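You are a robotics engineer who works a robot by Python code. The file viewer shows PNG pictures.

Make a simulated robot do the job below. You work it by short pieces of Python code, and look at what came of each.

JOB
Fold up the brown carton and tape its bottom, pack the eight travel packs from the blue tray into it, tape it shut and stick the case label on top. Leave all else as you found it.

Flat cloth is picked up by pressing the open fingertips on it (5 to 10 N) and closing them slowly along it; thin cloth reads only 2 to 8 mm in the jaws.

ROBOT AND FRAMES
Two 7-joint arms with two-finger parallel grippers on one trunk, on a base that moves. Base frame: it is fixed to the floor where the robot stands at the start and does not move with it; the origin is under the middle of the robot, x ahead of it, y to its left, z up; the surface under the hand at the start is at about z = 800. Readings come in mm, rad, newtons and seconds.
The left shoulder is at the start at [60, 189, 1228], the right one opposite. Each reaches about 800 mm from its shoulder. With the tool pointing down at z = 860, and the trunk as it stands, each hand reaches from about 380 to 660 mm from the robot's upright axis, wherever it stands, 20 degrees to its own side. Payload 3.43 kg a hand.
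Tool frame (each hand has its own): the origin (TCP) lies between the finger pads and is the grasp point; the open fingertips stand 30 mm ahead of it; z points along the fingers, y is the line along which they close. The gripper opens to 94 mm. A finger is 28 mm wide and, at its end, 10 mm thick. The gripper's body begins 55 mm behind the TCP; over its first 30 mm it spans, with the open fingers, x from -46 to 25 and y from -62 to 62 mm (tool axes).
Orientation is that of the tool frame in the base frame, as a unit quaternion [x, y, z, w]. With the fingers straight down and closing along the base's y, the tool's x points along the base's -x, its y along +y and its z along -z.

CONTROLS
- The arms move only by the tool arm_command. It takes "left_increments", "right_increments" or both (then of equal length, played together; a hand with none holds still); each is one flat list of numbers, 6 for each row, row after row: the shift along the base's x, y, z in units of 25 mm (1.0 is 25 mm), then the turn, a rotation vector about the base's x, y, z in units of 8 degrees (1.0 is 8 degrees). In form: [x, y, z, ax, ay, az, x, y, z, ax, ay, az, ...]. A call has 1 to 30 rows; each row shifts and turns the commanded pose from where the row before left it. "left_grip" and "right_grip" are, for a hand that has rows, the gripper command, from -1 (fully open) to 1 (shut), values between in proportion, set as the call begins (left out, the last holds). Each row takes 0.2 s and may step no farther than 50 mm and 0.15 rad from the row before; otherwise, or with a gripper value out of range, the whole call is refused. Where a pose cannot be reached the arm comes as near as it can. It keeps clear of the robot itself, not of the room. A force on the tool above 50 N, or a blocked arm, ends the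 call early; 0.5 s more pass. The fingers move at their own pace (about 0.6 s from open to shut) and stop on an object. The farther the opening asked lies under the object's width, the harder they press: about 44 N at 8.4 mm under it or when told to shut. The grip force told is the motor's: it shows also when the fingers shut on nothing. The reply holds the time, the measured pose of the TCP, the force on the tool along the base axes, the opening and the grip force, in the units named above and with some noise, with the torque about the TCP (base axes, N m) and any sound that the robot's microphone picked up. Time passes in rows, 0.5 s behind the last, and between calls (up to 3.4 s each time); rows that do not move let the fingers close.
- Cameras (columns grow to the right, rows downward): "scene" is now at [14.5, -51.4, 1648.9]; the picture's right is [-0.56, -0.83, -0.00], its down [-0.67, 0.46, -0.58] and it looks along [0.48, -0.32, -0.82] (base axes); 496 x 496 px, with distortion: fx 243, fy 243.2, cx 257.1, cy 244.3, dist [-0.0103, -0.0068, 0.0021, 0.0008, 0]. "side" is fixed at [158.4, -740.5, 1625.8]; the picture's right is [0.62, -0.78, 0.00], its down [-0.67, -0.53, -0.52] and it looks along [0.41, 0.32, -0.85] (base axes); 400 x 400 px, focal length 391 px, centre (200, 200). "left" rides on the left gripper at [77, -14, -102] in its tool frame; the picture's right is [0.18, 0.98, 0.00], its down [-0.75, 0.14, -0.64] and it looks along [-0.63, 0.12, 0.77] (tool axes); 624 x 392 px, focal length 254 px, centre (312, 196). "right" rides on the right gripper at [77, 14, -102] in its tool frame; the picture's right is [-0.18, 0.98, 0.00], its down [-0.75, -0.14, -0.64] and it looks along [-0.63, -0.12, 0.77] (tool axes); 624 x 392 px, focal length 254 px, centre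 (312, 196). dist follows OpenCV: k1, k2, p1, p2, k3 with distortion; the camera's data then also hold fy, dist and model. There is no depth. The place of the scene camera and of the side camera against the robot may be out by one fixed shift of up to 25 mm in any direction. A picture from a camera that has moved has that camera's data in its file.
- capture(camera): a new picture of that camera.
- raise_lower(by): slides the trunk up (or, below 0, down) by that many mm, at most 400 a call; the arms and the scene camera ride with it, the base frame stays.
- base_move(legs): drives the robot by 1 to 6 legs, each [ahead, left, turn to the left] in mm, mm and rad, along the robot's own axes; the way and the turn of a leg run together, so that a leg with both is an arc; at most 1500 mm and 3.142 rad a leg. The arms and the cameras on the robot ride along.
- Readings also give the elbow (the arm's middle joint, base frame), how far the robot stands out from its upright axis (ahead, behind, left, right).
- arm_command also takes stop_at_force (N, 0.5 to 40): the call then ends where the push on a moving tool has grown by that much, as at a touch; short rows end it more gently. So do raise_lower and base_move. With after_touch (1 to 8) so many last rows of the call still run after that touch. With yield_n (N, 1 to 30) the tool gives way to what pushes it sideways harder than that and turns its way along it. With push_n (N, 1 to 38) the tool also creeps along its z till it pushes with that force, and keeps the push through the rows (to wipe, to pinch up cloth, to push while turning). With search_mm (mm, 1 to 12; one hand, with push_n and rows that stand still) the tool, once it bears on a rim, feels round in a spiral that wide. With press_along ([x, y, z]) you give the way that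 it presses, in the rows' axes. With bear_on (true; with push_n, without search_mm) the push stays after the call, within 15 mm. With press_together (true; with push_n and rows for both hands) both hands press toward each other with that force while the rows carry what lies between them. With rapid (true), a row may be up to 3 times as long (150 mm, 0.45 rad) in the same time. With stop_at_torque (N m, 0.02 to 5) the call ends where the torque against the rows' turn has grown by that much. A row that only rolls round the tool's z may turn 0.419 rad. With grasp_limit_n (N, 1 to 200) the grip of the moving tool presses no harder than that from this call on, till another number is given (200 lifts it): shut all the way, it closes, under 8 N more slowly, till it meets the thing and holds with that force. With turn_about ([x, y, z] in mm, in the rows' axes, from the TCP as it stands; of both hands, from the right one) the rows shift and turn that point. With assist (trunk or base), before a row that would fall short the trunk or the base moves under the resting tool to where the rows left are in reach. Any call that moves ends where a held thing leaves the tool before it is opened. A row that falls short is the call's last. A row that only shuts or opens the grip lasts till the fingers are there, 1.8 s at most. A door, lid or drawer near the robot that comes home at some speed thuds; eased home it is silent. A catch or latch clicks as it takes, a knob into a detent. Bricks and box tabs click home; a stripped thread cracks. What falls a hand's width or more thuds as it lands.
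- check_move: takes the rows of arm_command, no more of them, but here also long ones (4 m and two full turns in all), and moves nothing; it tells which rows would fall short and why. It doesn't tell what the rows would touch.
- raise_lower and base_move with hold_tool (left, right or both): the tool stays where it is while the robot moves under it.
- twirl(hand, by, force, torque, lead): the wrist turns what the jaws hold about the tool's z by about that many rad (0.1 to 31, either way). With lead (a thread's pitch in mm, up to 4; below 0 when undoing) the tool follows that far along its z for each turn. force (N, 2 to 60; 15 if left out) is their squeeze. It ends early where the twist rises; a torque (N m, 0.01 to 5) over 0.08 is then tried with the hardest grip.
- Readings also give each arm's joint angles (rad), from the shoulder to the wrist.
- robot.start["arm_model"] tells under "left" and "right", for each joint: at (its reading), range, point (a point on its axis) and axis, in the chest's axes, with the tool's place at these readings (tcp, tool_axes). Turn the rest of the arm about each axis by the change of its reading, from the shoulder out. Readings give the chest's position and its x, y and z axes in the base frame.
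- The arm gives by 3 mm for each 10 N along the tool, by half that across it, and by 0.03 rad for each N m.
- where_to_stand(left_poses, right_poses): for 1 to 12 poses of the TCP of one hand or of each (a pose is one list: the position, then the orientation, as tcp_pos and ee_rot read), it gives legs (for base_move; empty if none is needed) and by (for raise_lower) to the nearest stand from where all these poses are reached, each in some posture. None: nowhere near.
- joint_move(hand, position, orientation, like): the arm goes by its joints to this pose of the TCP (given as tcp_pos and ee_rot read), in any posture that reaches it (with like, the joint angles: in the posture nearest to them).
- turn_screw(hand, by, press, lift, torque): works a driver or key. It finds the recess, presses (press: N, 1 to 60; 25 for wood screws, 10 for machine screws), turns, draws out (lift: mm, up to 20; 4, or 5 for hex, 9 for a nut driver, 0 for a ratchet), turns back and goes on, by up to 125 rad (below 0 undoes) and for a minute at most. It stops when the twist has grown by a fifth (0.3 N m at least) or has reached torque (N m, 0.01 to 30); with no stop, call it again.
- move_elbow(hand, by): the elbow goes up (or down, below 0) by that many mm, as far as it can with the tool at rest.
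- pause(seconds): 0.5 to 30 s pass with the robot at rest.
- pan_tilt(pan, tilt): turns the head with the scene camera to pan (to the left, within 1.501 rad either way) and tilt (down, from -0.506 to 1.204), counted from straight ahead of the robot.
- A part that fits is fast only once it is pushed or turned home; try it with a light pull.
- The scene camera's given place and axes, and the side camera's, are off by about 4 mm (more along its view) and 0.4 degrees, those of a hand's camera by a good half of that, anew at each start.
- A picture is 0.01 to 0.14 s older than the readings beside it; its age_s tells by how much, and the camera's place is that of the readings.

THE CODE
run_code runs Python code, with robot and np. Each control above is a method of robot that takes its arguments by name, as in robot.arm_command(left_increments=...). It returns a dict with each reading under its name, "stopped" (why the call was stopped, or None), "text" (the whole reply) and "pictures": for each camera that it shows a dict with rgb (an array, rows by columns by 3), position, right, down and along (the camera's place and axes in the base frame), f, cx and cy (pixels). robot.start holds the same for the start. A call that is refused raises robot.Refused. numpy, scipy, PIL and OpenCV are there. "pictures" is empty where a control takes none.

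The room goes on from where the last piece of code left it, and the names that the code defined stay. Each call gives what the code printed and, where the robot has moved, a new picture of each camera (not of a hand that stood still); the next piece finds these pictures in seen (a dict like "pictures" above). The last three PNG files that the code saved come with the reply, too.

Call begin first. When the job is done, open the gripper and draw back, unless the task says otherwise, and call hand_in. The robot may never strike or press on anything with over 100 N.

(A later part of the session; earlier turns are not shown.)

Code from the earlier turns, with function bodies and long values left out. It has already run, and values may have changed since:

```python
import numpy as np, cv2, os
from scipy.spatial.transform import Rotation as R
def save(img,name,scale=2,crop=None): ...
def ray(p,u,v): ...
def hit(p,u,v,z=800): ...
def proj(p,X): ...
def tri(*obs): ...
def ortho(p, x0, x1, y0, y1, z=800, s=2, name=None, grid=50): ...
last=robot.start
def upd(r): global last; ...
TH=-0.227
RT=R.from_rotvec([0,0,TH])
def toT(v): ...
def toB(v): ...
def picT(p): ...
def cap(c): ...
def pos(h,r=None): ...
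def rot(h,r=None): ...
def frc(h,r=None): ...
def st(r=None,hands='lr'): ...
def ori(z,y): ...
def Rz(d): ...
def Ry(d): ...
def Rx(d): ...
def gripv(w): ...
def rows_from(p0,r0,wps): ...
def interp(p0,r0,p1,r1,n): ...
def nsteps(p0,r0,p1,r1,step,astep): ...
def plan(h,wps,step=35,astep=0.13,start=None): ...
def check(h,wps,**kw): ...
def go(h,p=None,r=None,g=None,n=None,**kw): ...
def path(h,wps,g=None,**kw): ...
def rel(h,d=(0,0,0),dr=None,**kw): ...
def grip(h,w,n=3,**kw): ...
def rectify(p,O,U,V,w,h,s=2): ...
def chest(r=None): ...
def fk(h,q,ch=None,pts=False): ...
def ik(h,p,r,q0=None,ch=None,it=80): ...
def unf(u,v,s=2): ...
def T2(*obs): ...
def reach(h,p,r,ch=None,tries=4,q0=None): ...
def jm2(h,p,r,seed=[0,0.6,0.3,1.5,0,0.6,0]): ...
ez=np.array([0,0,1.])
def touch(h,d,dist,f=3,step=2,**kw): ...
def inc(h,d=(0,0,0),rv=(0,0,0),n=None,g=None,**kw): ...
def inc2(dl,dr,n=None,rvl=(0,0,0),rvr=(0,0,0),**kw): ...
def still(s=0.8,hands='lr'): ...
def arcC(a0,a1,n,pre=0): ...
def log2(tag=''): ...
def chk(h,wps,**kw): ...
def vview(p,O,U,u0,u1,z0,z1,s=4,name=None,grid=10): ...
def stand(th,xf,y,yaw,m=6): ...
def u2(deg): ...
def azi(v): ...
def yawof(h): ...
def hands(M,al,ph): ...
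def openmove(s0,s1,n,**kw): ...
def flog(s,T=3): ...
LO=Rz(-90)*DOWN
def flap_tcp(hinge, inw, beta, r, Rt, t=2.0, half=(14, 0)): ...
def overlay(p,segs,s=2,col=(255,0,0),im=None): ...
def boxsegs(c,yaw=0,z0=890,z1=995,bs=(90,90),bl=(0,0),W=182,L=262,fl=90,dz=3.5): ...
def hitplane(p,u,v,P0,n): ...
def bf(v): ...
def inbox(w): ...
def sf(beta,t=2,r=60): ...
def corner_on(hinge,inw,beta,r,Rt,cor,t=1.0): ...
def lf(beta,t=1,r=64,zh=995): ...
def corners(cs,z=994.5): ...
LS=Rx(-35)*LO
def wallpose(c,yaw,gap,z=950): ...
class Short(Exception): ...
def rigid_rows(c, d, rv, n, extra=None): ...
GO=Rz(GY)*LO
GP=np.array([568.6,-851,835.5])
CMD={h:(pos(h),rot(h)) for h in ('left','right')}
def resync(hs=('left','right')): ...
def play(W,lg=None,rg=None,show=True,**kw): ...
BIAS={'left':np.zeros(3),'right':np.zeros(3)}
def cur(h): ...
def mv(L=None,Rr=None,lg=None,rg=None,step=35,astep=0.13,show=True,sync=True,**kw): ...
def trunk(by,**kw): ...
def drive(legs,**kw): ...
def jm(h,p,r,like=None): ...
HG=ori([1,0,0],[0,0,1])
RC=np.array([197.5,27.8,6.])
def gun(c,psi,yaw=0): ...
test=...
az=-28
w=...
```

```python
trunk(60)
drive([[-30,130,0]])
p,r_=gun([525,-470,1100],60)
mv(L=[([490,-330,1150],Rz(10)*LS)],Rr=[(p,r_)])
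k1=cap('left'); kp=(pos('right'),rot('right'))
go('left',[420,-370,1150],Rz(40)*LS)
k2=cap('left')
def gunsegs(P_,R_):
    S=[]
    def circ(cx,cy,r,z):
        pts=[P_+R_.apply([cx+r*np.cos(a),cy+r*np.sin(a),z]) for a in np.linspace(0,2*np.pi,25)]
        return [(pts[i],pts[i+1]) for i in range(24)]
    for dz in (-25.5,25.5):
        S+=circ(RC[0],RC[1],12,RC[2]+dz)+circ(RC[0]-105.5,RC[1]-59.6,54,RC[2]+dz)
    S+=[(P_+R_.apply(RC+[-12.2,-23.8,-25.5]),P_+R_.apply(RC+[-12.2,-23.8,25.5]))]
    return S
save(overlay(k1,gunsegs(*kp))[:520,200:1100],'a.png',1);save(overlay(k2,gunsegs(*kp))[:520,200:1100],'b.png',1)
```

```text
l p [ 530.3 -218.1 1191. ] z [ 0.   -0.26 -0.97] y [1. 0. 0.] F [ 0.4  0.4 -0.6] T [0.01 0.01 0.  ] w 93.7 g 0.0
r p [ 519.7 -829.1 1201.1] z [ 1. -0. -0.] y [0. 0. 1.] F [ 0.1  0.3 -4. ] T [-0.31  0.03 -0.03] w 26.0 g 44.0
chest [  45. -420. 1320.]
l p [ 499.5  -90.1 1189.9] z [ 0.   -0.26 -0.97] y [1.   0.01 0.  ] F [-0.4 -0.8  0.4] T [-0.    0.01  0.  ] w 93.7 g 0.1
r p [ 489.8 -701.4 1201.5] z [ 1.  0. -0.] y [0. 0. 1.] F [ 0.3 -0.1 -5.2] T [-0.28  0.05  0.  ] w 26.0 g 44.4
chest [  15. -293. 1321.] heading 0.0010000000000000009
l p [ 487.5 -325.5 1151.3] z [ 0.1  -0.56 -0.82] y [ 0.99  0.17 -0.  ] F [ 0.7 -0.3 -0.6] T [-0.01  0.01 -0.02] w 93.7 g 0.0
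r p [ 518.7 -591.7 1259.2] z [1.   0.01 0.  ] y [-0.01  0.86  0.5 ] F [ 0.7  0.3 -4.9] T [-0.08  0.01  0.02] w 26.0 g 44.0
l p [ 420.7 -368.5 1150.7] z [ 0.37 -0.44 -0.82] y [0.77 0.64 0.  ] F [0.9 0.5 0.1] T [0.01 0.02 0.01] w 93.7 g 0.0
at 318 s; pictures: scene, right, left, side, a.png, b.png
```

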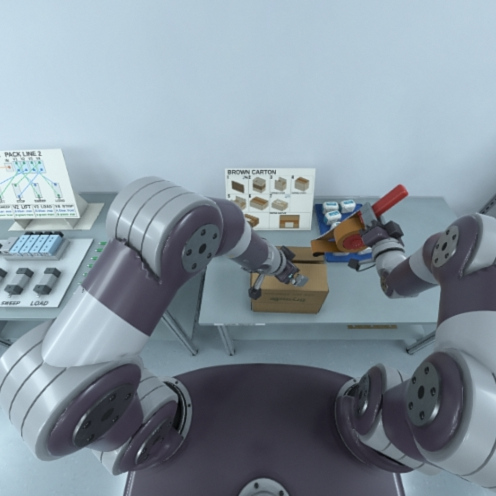

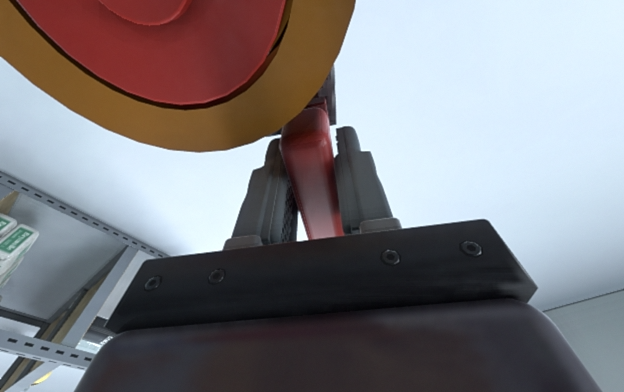

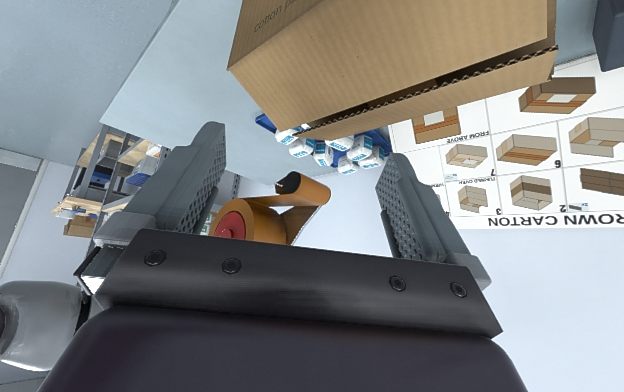

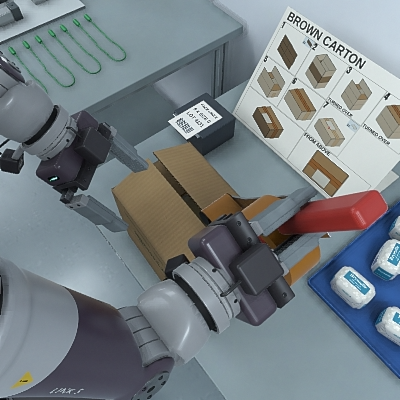

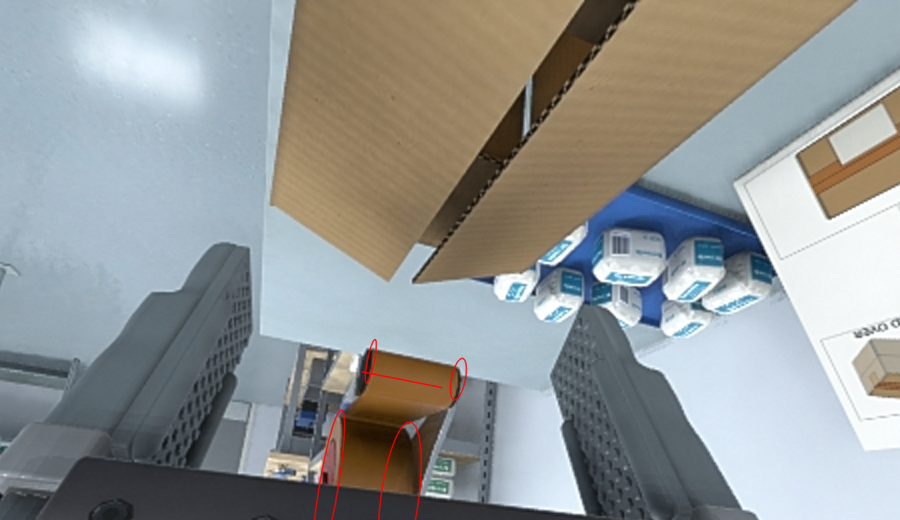

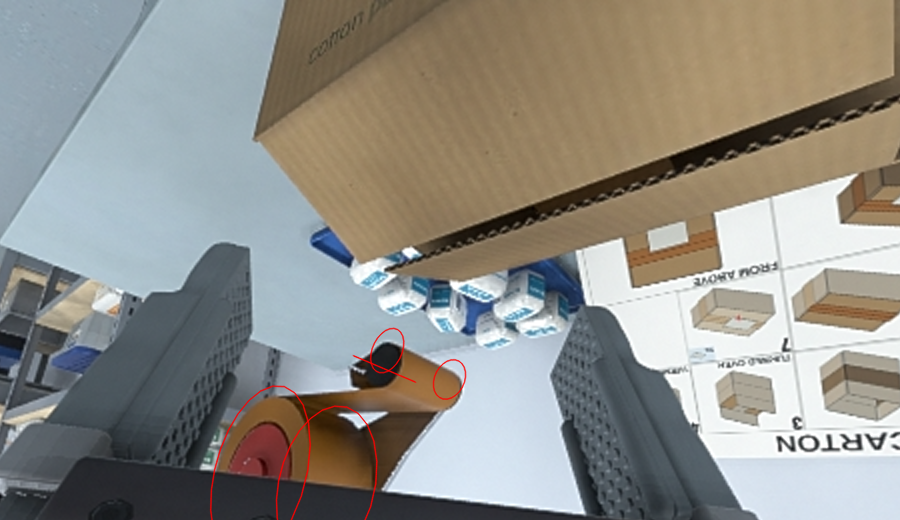

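```python
def intool(p,h='right'):
    P_,R_=pos(h),rot(h); q=dict(p); Ri=R_.inv()
    q['position']=Ri.apply(p['position']-P_)
    for k in ('right','down','along'): q[k]=Ri.apply(p[k])
    return q
I3=R.identity()
p,r_=gun([505,-440,1075],70,35)
mv(L=[([455,-365,1150],Rz(40)*LS)],Rr=[(p,r_)])
upd(robot.pause(seconds=0.6)); k3=intool(cap('left'))
p,r_=gun([505,-445,1085],115,25)
go('right',p,r_); upd(robot.pause(seconds=0.6)); k4=intool(cap('left'))
for k,n in ((k3,'a.png'),(k4,'b.png')):
    u,v=proj(k,RC)[0]; x0=int(u-90);y0=max(0,int(v-70)); print(x0,y0)
    save(overlay(k,gunsegs(np.zeros(3),I3),5)[y0*5:(y0+150)*5,x0*5:(x0+180)*5],n,1)
```

```text
l p [ 455.9 -365.1 1151.3] z [ 0.37 -0.44 -0.82] y [0.76 0.65 0.  ] F [-0.  -0.3  0.4] T [ 0.   -0.01 -0.01] w 93.7 g 0.0
r p [ 555.5 -522.  1249.3] z [0.82 0.58 0.01] y [-0.54  0.77  0.34] F [-0.5 -0.5 -4.1] T [-0.05 -0.02 -0.01] w 26.0 g 44.1
r p [ 477.6 -395.1 1272.8] z [ 0.91  0.42 -0.01] y [-0.39  0.82 -0.42] F [ 0.1 -0.9 -4.5] T [0.16 0.13 0.01] w 26.0 g 43.7
207 62
199 71
at 323 s; pictures: scene, right, left, side, a.png, b.png
```

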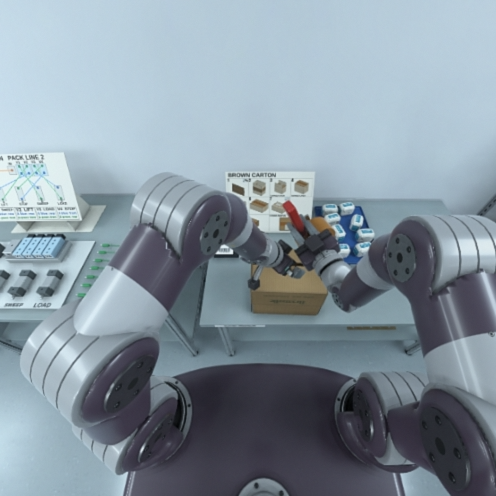

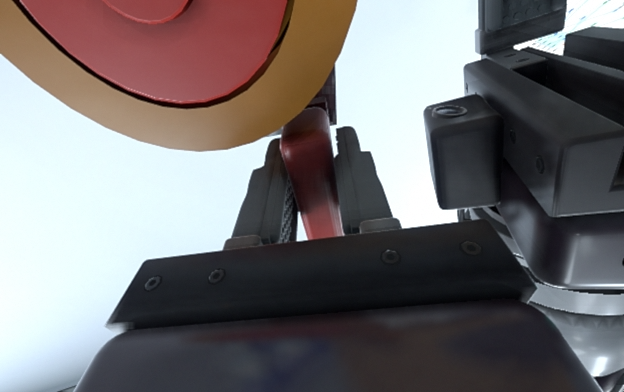

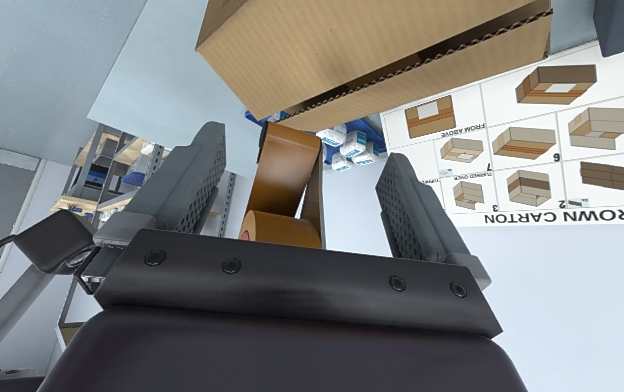

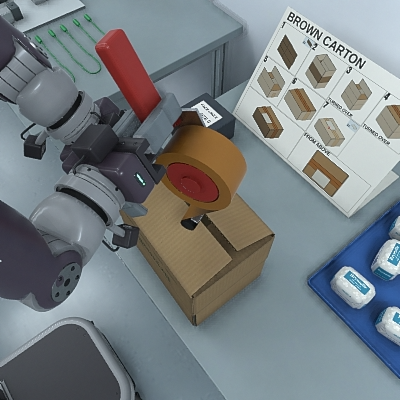

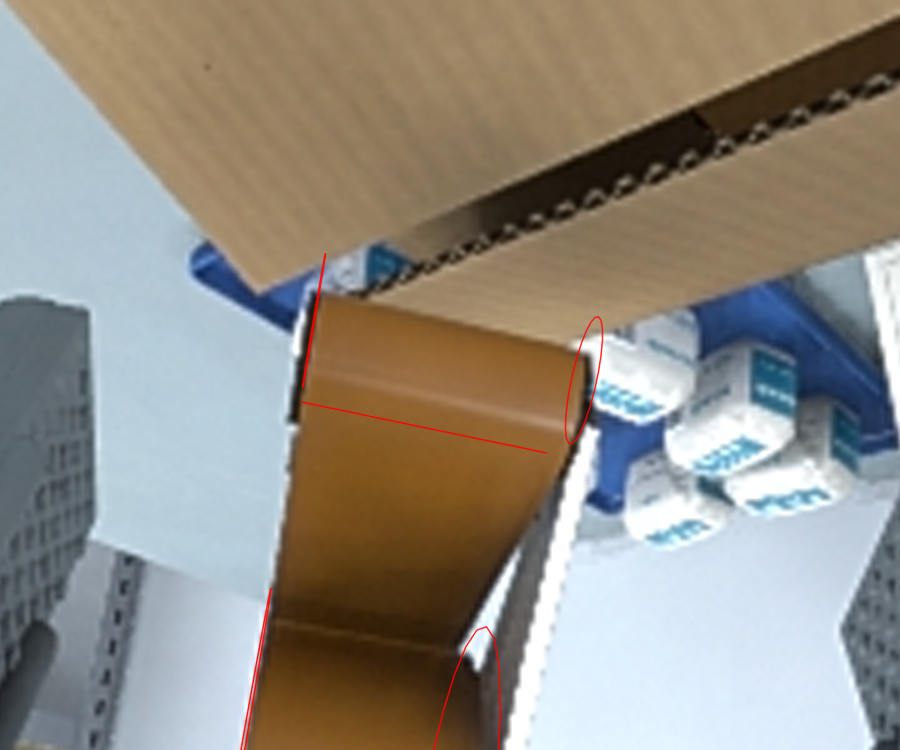

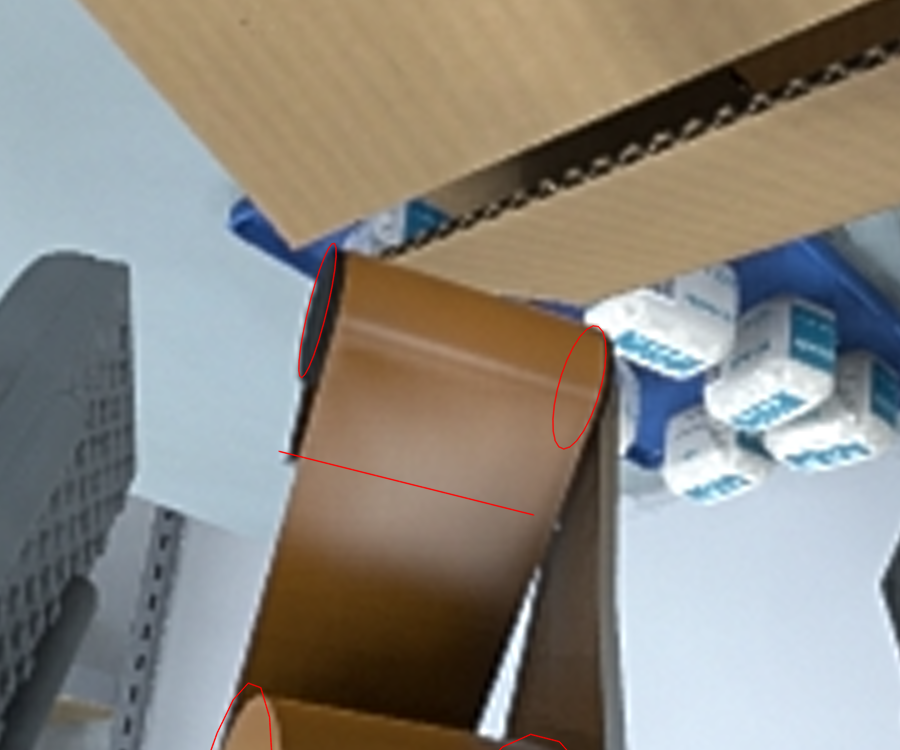

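```python
def intool2(p,P_,R_):
    q=dict(p); Ri=R_.inv(); q['position']=Ri.apply(p['position']-P_)
    for k in ('right','down','along'): q[k]=Ri.apply(p[k])
    return q
k2t=intool2(k2,*kp)
e=RC+[0,0,-25.5]
o3=proj(k3,e)[0]+np.array([-7,38])/5; o4=proj(k4,e)[0]+np.array([4,7])/5
X,res=tri((k3,*o3),(k4,*o4),(k2t,291,183)); print(X,res,e)
RC=np.array([X[0],X[1],6.0])
p,r_=gun([525,-600,1090],45)
mv(L=[([470,-290,1160],Rz(10)*LS)],Rr=[(p,r_)])
```

```text
[189.85  32.   -19.84] [0.3, 0.4, 0.6] [197.5  27.8 -19.5]
l p [ 469.6 -292.8 1160.6] z [ 0.1  -0.56 -0.82] y [0.98 0.18 0.  ] F [-0.1 -0.5 -0.6] T [ 0.02 -0.01  0.  ] w 93.7 g 0.0
r p [ 516.1 -756.9 1203.4] z [ 1.   -0.01  0.  ] y [0.   0.71 0.7 ] F [-0.3  0.1 -5. ] T [-0.19  0.05 -0.01] w 26.0 g 43.7
at 327 s; pictures: scene, right, left, side
```

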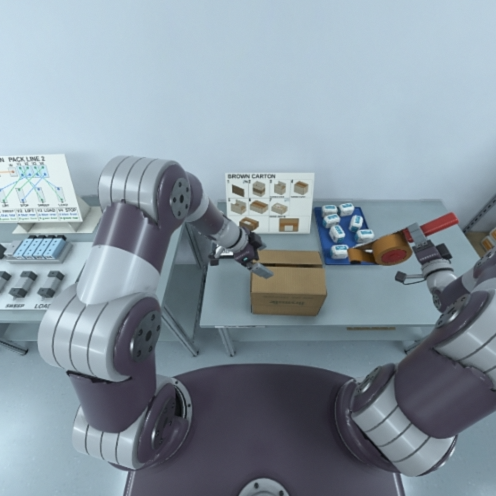

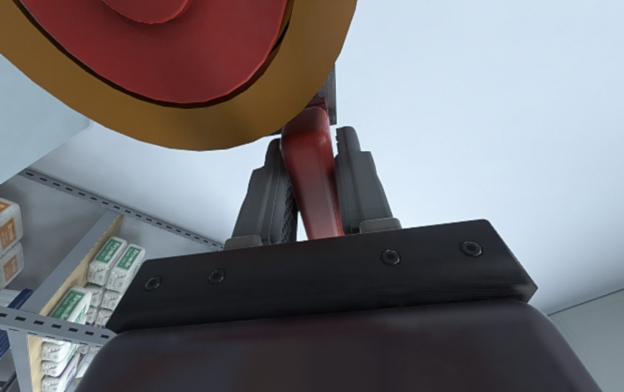

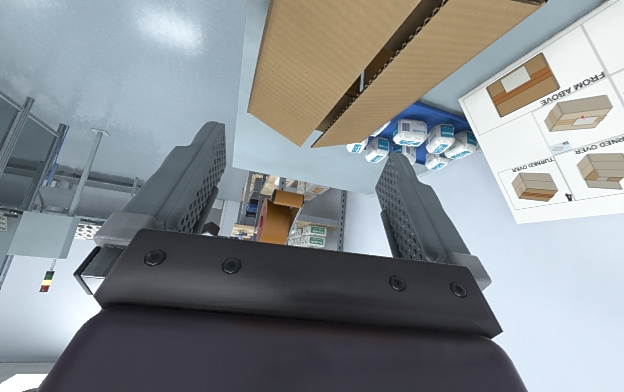

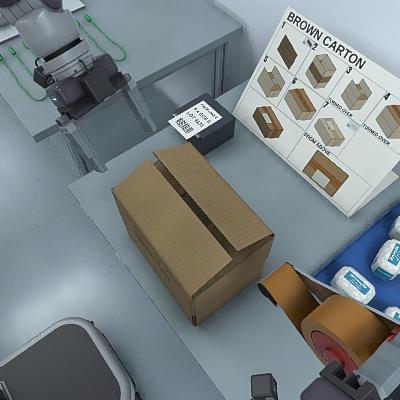

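```python
BC=np.array([525.8,-391.6,0]); BY=-2.0
def holdpose(yb,z,tw=0,Rt=None,xb=0):
    Rt=Rz(tw)*(LS if Rt is None else Rt)
    return inbox((np.array([xb,yb,z])-Rt.apply([14,0,30]),Rt))
path('left',[holdpose(65,1060,3.5),holdpose(65,1022,3.5)],g=78,step=20)
path('left',[holdpose(65,999,3.5)],step=4); still(0.6,'l')
path('left',[holdpose(65,997,0)],step=0.4); still(0.6,'l')
for k in range(6):
    inc('left',[0,0,-1.5],n=2,show=False); still(0.6,'l')
    if frc('left')[2]>17: break
print('tip z',(pos('left')+rot('left').apply([14,0,30])))
```

```text
l p [ 526.8 -321.1 1052. ] z [ 0.02 -0.57 -0.82] y [1.   0.03 0.  ] F [-0.4  0.1  0.6] T [-0.04  0.01  0.02] w 77.8 g 0.1
l p [ 528.4 -320.9 1034.5] z [ 0.02 -0.58 -0.82] y [1.   0.03 0.01] F [-0.1  0.3  5.4] T [-0.04 -0.01  0.01] w 77.6 g 0.1
l p [ 528.3 -320.9 1034.4] z [ 0.02 -0.58 -0.82] y [1.   0.03 0.01] F [ 0.2 -0.6  4.6] T [-0.01  0.02  0.01] w 77.6 g 0.0
l p [ 529.7 -320.9 1032. ] z [-0.02 -0.58 -0.82] y [ 1.   -0.03 -0.  ] F [0.7 0.5 5.2] T [-0.05 -0.    0.11] w 77.7 g 0.5
l p [ 529.7 -320.9 1032. ] z [-0.02 -0.58 -0.82] y [ 1.   -0.03 -0.  ] F [ 1.5 -0.9  4. ] T [-0.03 -0.03  0.08] w 77.7 g 0.4
l p [ 530.2 -321.1 1031.9] z [-0.02 -0.58 -0.82] y [ 1.   -0.03 -0.  ] F [-0.6 -2.2  7. ] T [-0.07  0.01  0.05] w 77.7 g 0.1
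l p [ 529.1 -322.8 1030.4] z [-0.02 -0.58 -0.82] y [ 1.   -0.03 -0.  ] F [-0.5 -0.   7.4] T [-0.03  0.05  0.03] w 77.3 g 0.1
l p [ 529.8 -321.5 1027.8] z [-0.02 -0.58 -0.82] y [ 1.   -0.03 -0.  ] F [-1.6  0.4  6.5] T [-0.03  0.01  0.03] w 77.3 g 0.1
l p [ 529.4 -320.6 1026.7] z [-0.02 -0.58 -0.82] y [ 1.   -0.03 -0.  ] F [-0.6  0.2  7.2] T [-0.04  0.07  0.01] w 77.2 g 0.1
l p [ 530.1 -320.8 1025.1] z [-0.02 -0.58 -0.82] y [ 1.   -0.03 -0.  ] F [-0.6 -1.8  8.8] T [-0.11  0.03  0.  ] w 77.2 g 0.1
l p [ 530.2 -320.9 1025. ] z [-0.02 -0.58 -0.82] y [ 1.   -0.03  0.  ] F [-0.9 -0.6 11.5] T [-0.11  0.    0.04] w 77.2 g 0.0
tip z [ 530.02 -326.85  992.43]
at 340 s; pictures: scene, left, side
```

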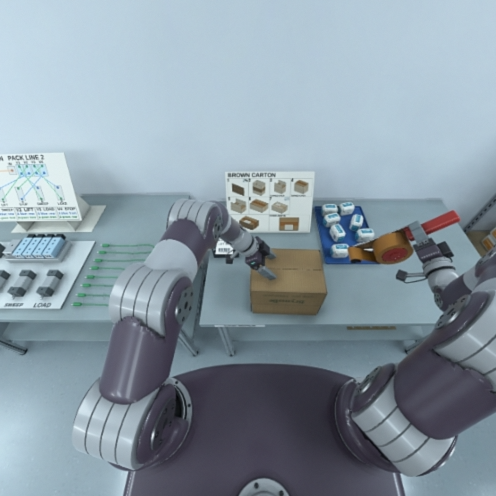

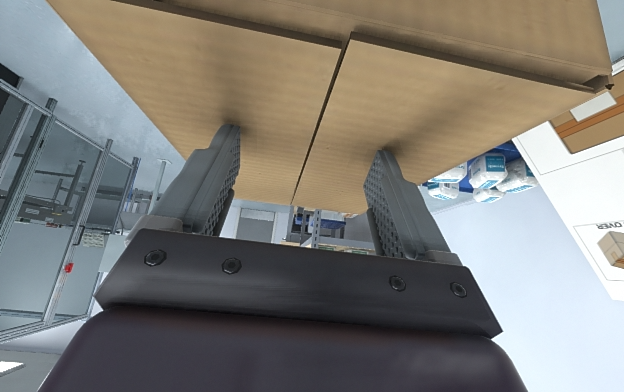

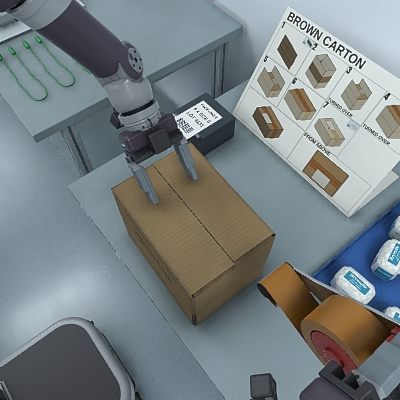

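```python
inc('left',[0,0,-1.5],n=2,show=False); still(0.6,'l')
cl=cap('left'); ortho(cl,420,640,-550,-240,994,3.3,'a.png',20);
```

```text
l p [ 530.5 -320.8 1024.9] z [-0.02 -0.58 -0.81] y [ 1.   -0.03  0.  ] F [-1.5 -0.7 14.7] T [-0.07  0.04  0.02] w 77.2 g 0.0
at 341 s; pictures: scene, side, a.png
```

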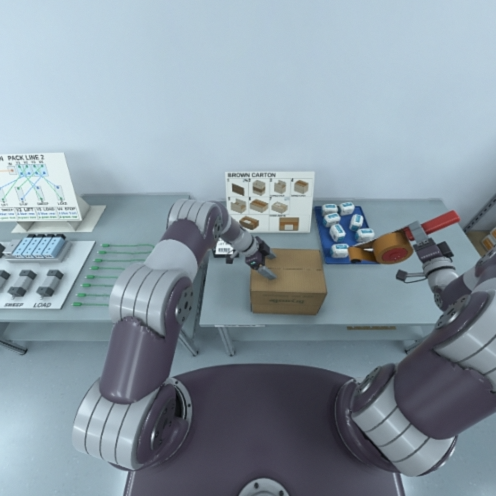

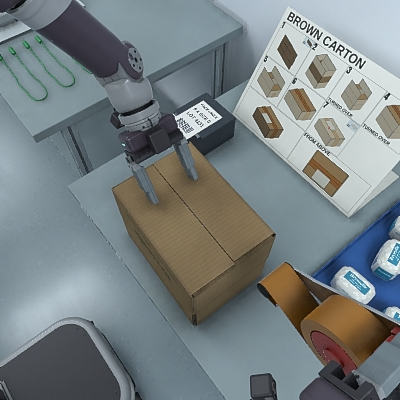

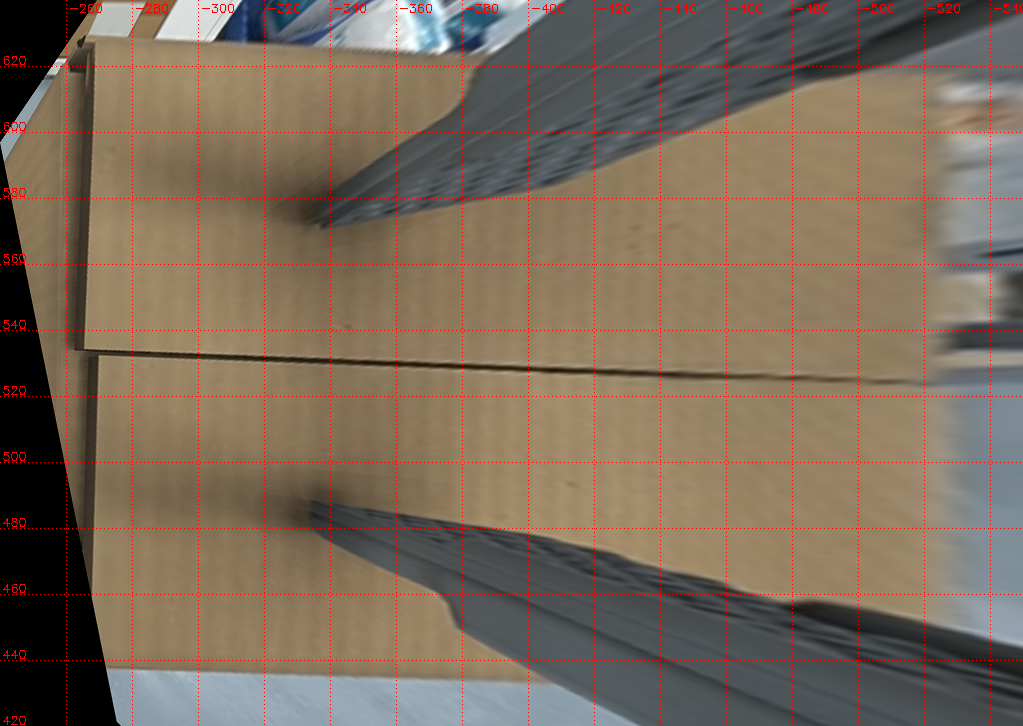

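```python
BC=np.array([528,-391.3,0])
def gb(yb,z,psi,xb=0): return gun(bf([xb,yb,z]),psi,BY)
def roller(): return Rz(-BY).apply(pos('right')+rot('right').apply(RC)-BC)
def gst(tag=''):
    F=Rz(-BY).apply(frc('right')-BIAS['right'])
    u=Rz(-BY).apply(-rot('right').as_matrix()[:,0])
    print(tag,'roller',roller().round(1),'psi %.1f'%np.degrees(np.arctan2(u[2],-u[1])),'Fgun',F.round(1),'Tx %.2f'%toT(last['right_torque'])[0],'Fl',frc('left').round(1),'w',last['right_width'],last['stopped'] or '')
    for l in last['text'].split('\n'):
        if 'sound' in l.lower() or 'hear' in l.lower(): print('  >>',l)
w=[gb(-210,1000,30),gb(-175,940,22),gb(-153,940,22)]
if chk('right',w): path('right',w,step=20,show=False)
gst()
go('right',*gb(-153,940,22),n=2,show=False); gst()
touch('right',u2(BY+90),16,3,1.5,show=False); gst()
```

```text
every row is in reach
 roller [   0.3 -152.9  938.1] psi 22.2 Fgun [0.5 0.7 0.5] Tx -0.24 Fl [-1.1  0.  13.9] w 26.0 
 roller [  -0.  -152.9  938.3] psi 22.2 Fgun [-2.3  0.5  0.4] Tx -0.27 Fl [-0.5  0.1 14.3] w 26.0 
 roller [   1.8 -147.5  939.3] psi 22.3 Fgun [ 0.1 -1.2  0.4] Tx -0.25 Fl [0.4 0.2 5.3] w 26.0 stopped in row 6 (right hand): the force on the tool changed by as much as was asked; the commanded pose now lies on the row's line, as far along as the tool got
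at 347 s; pictures: scene, right, side
```

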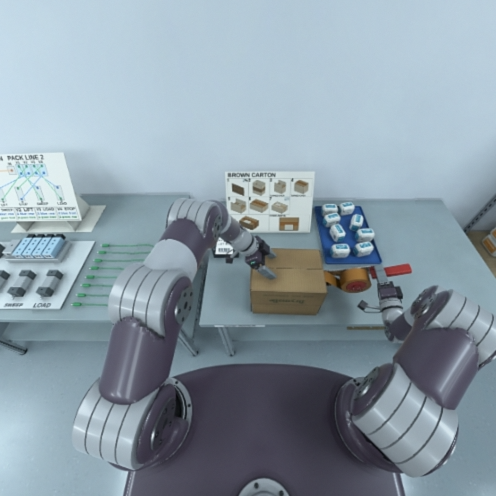

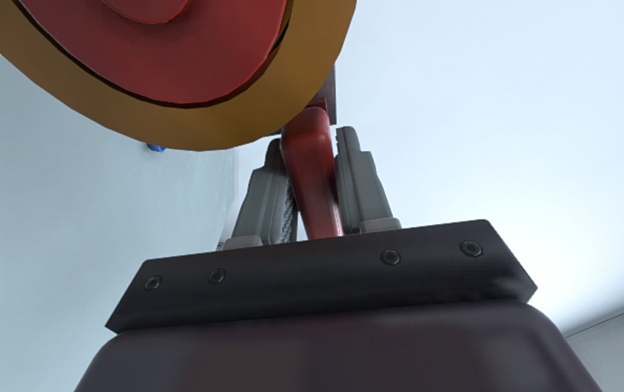

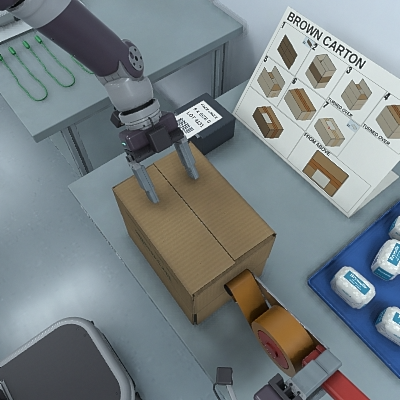

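```python
r=play({'left':[np.zeros(6)]*8},push_n=16,bear_on=True,press_along=[0,0,-1]); print(r['text'][:300])
inc('right',u2(BY+90)*1.5,n=2,show=False); upd(robot.pause(seconds=0.6)); gst()
inc('right',u2(BY+90)*1.5,n=2,show=False); upd(robot.pause(seconds=0.6)); gst()
```

```text
l p [ 533.7 -321.3 1024.6] z [-0.02 -0.58 -0.81] y [ 1.   -0.03  0.  ] F [-1.2  0.3 16.5] T [-0.14  0.07 -0.02] w 77.3 g 0.0
time: 349.1
left_tcp_pos: [447.7, -433.2, 1024.6]
left_ee_rot: [0.755, 0.58, -0.242, 0.187]
left_contact_force: [-1.1, 0.6, 16.5]
left_mean force: [-0.81, 0.41, 13.56]
left_still pressing with: 16
left_torque: [-0.12, 0.1, -0.02]
left_width: 77.3
left_grasp_force: 0.0
left_joint angles: [-0.206, 1.0
 roller [  -0.  -147.9  937.5] psi 22.5 Fgun [ 0.9 -4.4  1. ] Tx -0.37 Fl [-0.4  0.9 17. ] w 26.0 
 roller [   1.2 -148.1  937.6] psi 22.8 Fgun [ 0.6 -6.1  0.1] Tx -0.52 Fl [-1.2  1.3 16.4] w 26.0
at 352 s; pictures: scene, side
```

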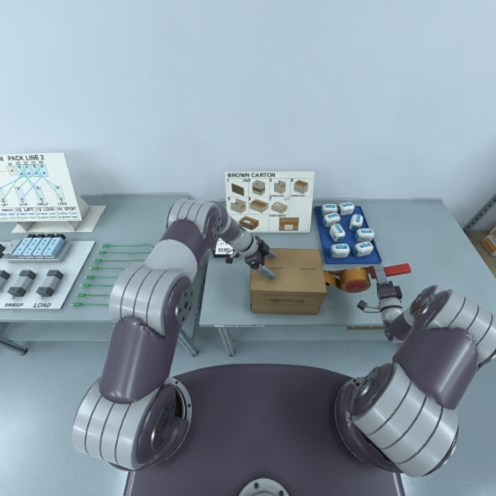

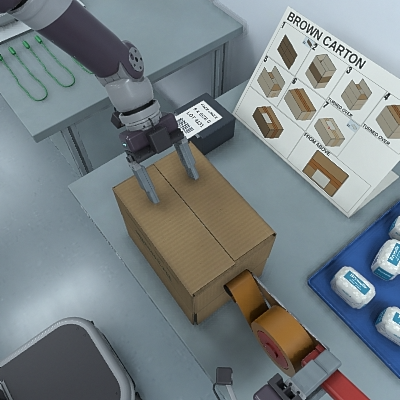

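```python
def grows(steps):
    # steps: list of (dy,dz,dpsi) of the roller centre in the box frame, one row each
    p,q=CMD['right']; c=p+q.apply(RC); wp=[]; p0,q0=p,q
    ax=u2(BY)
    for s in steps:
        dy,dz,dp=s[:3]; dx=s[3] if len(s)>3 else 0
        c=c+u2(BY+90)*dy+ez*dz+ax*dx; q=R.from_rotvec(-ax*np.radians(dp))*q
        wp.append((c-q.apply(RC),q))
    return rows_from(p0,q0,wp)
def gmove(dy,dz,dp=0,n=None,dx=0,**kw):
    n=n or max(1,int(np.ceil(np.hypot(dy,dz)/5)),int(np.ceil(abs(dp)/4)))
    r=play({'right':grows([(dy/n,dz/n,dp/n,dx/n)]*n+[(0,0,0)]*2)},show=False,**kw); gst(); return r
def sidezoom(name='a.png',box=(150,190,330,370),s=5): save(cap('side'),name,s,box)
gmove(0,12); gmove(0,13); sidezoom()
```

```text
['heard: rip']
 roller [   1.2 -147.   949.1] psi 23.0 Fgun [ 0.1 -7.3 -0.2] Tx -0.75 Fl [-1.2  1.5 14.9] w 26.0 
  >> heard: rip
['heard: rip']
 roller [  -0.1 -147.5  961.4] psi 22.7 Fgun [ 0.7 -6.4 -0.1] Tx -0.63 Fl [-1.  1. 17.] w 26.0 
  >> heard: rip
at 354 s; pictures: scene, right, side, a.png
```

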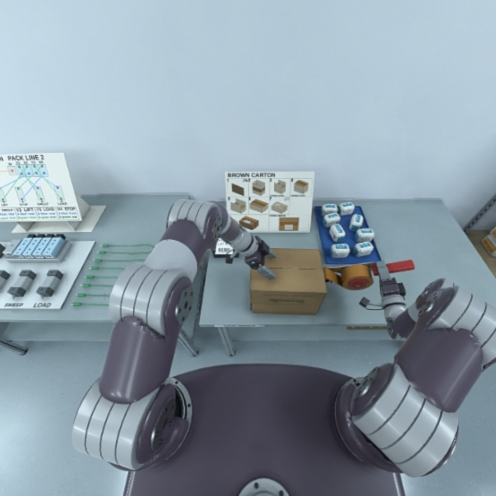

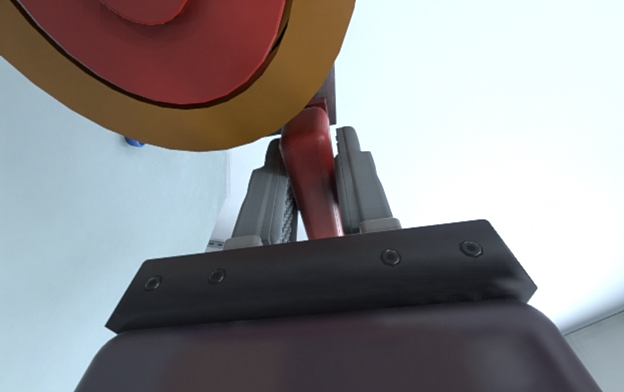

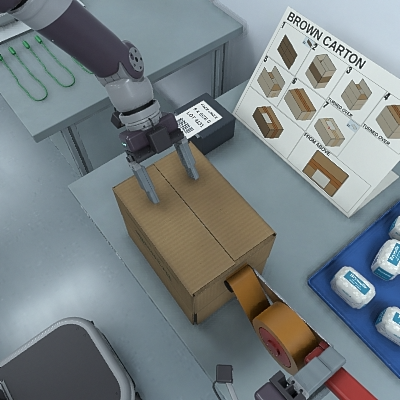

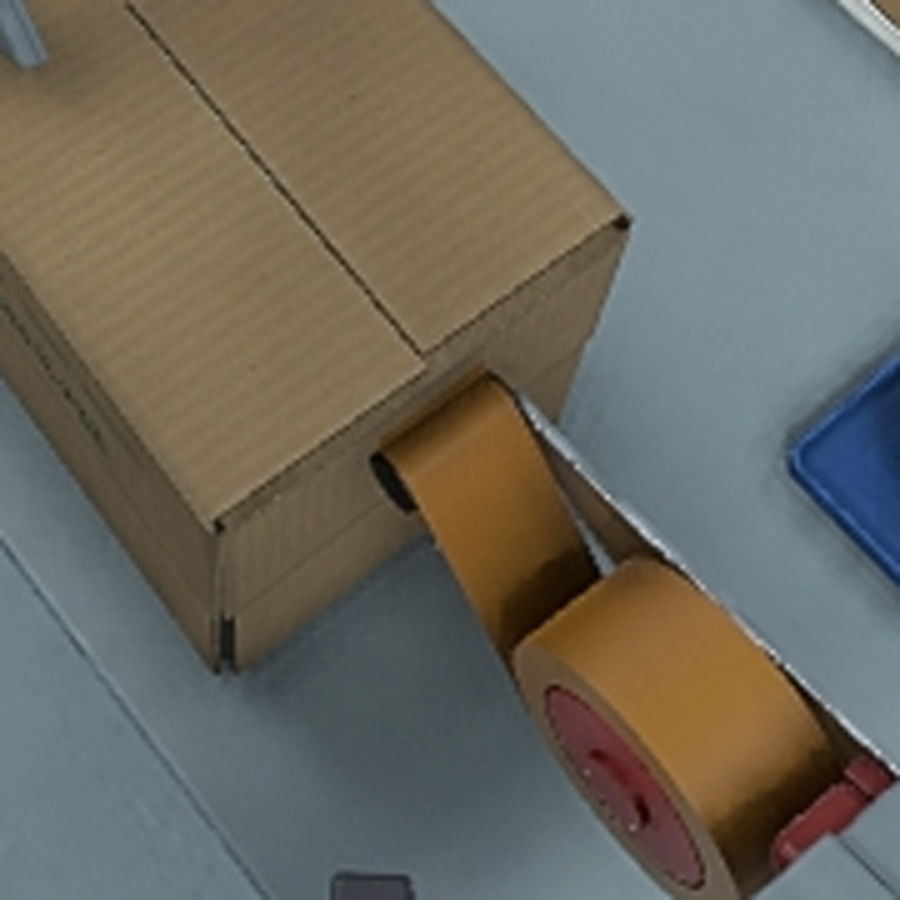

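```python
RC=np.array([194.5,32,6.])
def cmdroller():
    p,q=CMD['right']; return Rz(-BY).apply(p+q.apply(RC)-BC)
def cmdpsi():
    u=Rz(-BY).apply(-CMD['right'][1].as_matrix()[:,0]); return np.degrees(np.arctan2(u[2],-u[1]))%360
def gto(pts,**kw):
    # pts: absolute (y,z,psi) of the commanded roller centre, one row each
    c=cmdroller(); cu=np.array([c[1],c[2],cmdpsi()]); steps=[]; dx=-c[0]
    for p in pts:
        p=np.array(p,float); d=p-cu; n=max(1,int(np.ceil(np.hypot(d[0],d[1])/6)),int(np.ceil(abs(d[2])/5)))
        steps+=[tuple(d/n)]*n; cu=p
    steps=[s+(dx/len(steps),) for s in steps]
    r=play({'right':grows(steps+[(0,0,0)]*2)},show=False,**kw); gst(); return r
print(cmdroller(),cmdpsi()); gst()
y0=cmdroller()[1]
gto([(y0,989,32)])
cy,cz=-128.,990.; Rr_=cy-y0
print(Rr_)
gto([(cy-Rr_*np.cos(np.radians(a)),cz+14*np.sin(np.radians(a)),32+a*0.45) for a in (15,30,45)])
sidezoom()
```

```text
[   1.82 -140.17  962.5 ] 22.297356356938835
 roller [  -0.1 -143.2  959.6] psi 22.7 Fgun [ 0.7 -6.4 -0.1] Tx -0.63 Fl [-1.  1. 17.] w 26.0 
  >> heard: rip
['heard: rip']
 roller [  -0.3 -142.8  989.1] psi 32.2 Fgun [ 0.7 -3.5 -0.1] Tx -0.51 Fl [-0.7  1.5 16.5] w 26.0 
  >> heard: rip
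12.173539297536479
 roller [  -1.3 -137.7  999.2] psi 51.9 Fgun [ 0.5  0.  -0.3] Tx -0.11 Fl [-0.5  1.8 16.6] w 26.0
at 357 s; pictures: scene, right, side, a.png
```

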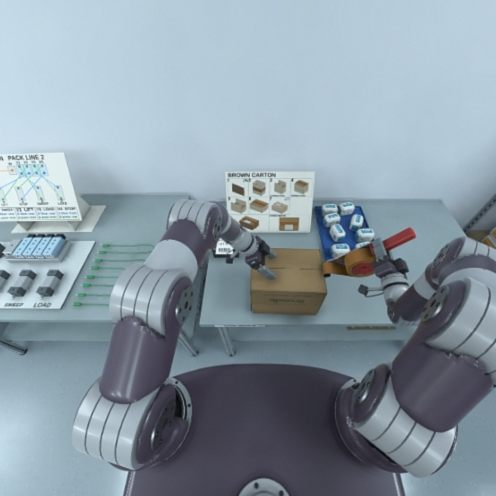

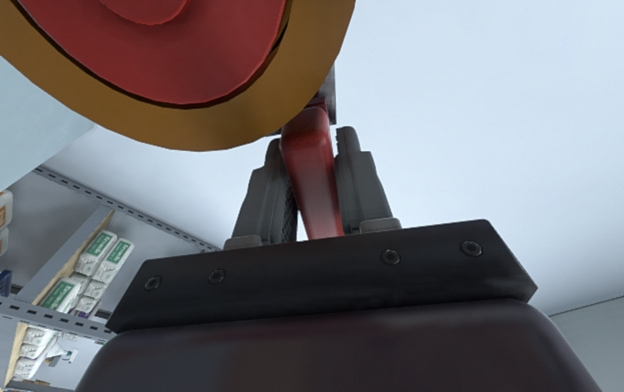

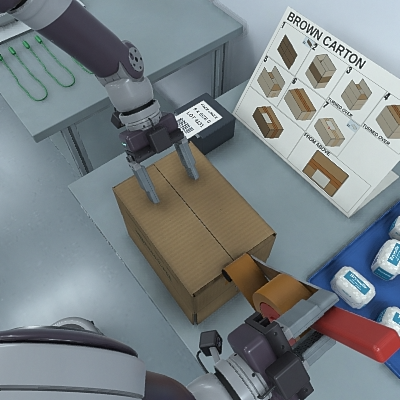

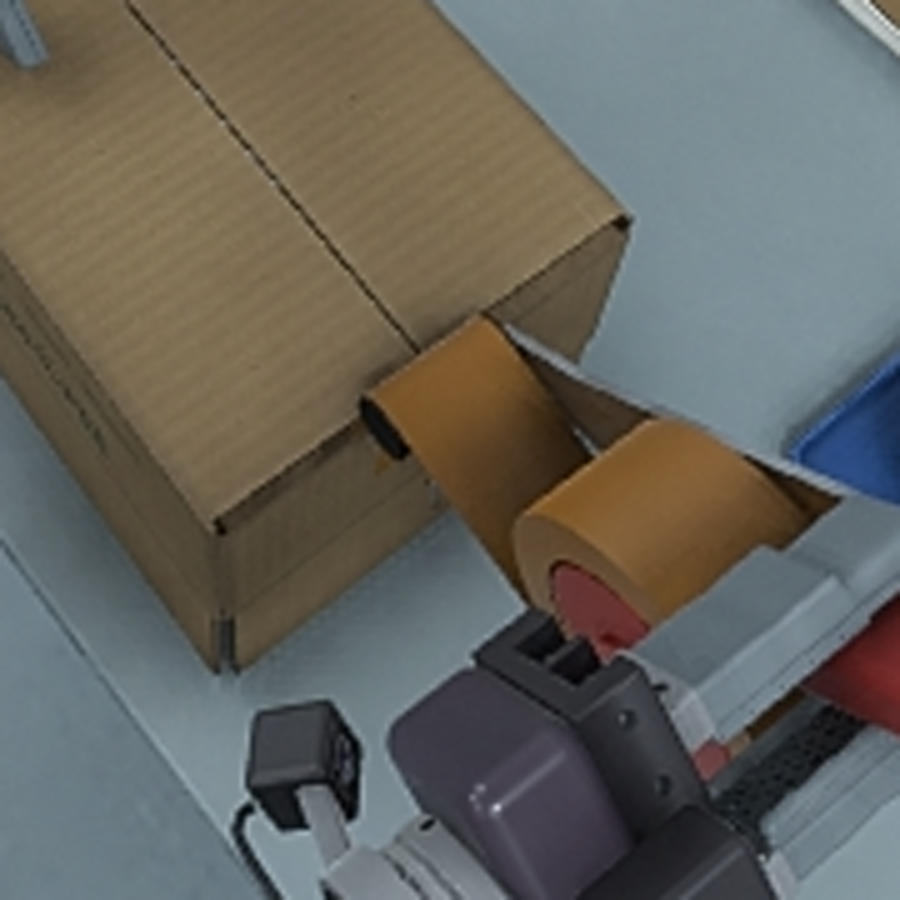

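```python
gto([(-134,1000.5,58),(-131,1003,66),(-127,1004,74),(-120,1004,80)])
sidezoom()
```

```text
roller [  -2.7 -118.3 1007.4] psi 79.5 Fgun [-0.2 -0.1  0.5] Tx 0.05 Fl [-0.4 -0.1 15.9] w 26.0
at 359 s; pictures: scene, right, side, a.png
```

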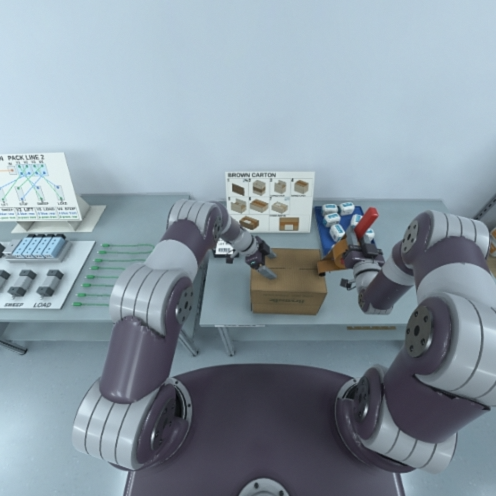

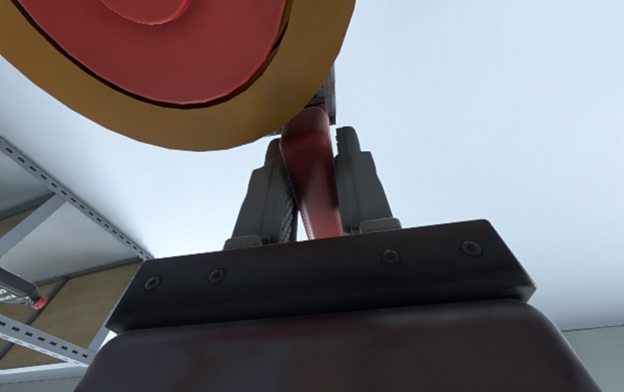

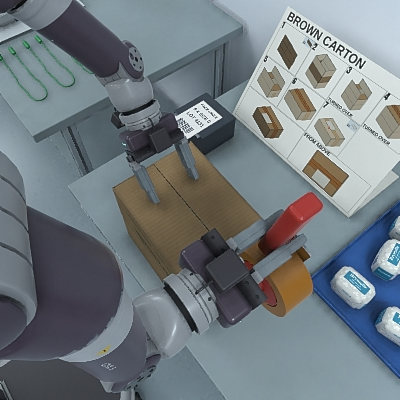

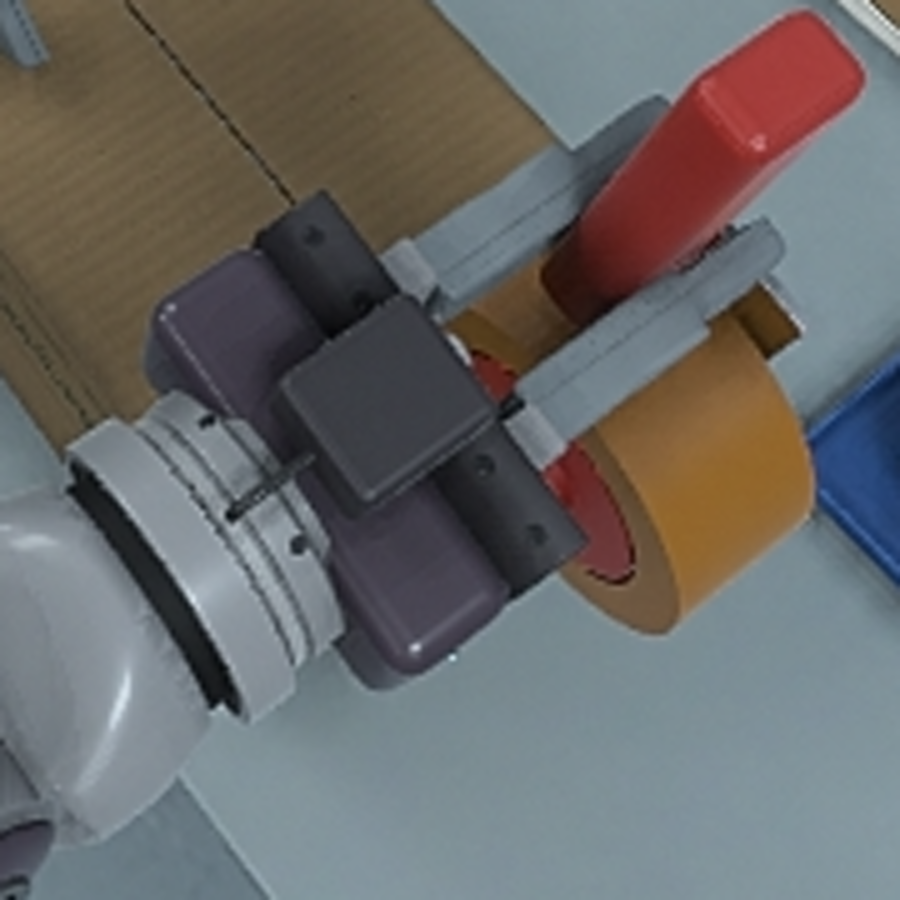

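```python
gmove(-5,0,dx=2)
for k in range(6):
    gmove(0,-1.5,n=1)
    if (frc('right')-BIAS['right'])[2]>4: break
cl=cap('left'); save(cl['rgb'][::-1,::-1],'a.png',4,(200,100,430,290))
```

```text
roller [   0.1 -123.  1005.4] psi 79.9 Fgun [ 0.   0.7 -0.2] Tx 0.03 Fl [-1.  -0.1 16.5] w 26.0 
 roller [   1.1 -123.4 1006.3] psi 79.7 Fgun [-0.4 -1.1  2.2] Tx 0.12 Fl [ 0.1 -0.9 16.3] w 26.0 
['heard: rip']
 roller [   0.9 -122.  1005. ] psi 79.5 Fgun [-0.1 -0.9  5.9] Tx 0.34 Fl [-0.1 -0.4 14.8] w 26.0 
  >> heard: rip
at 362 s; pictures: scene, right, side, a.png
```

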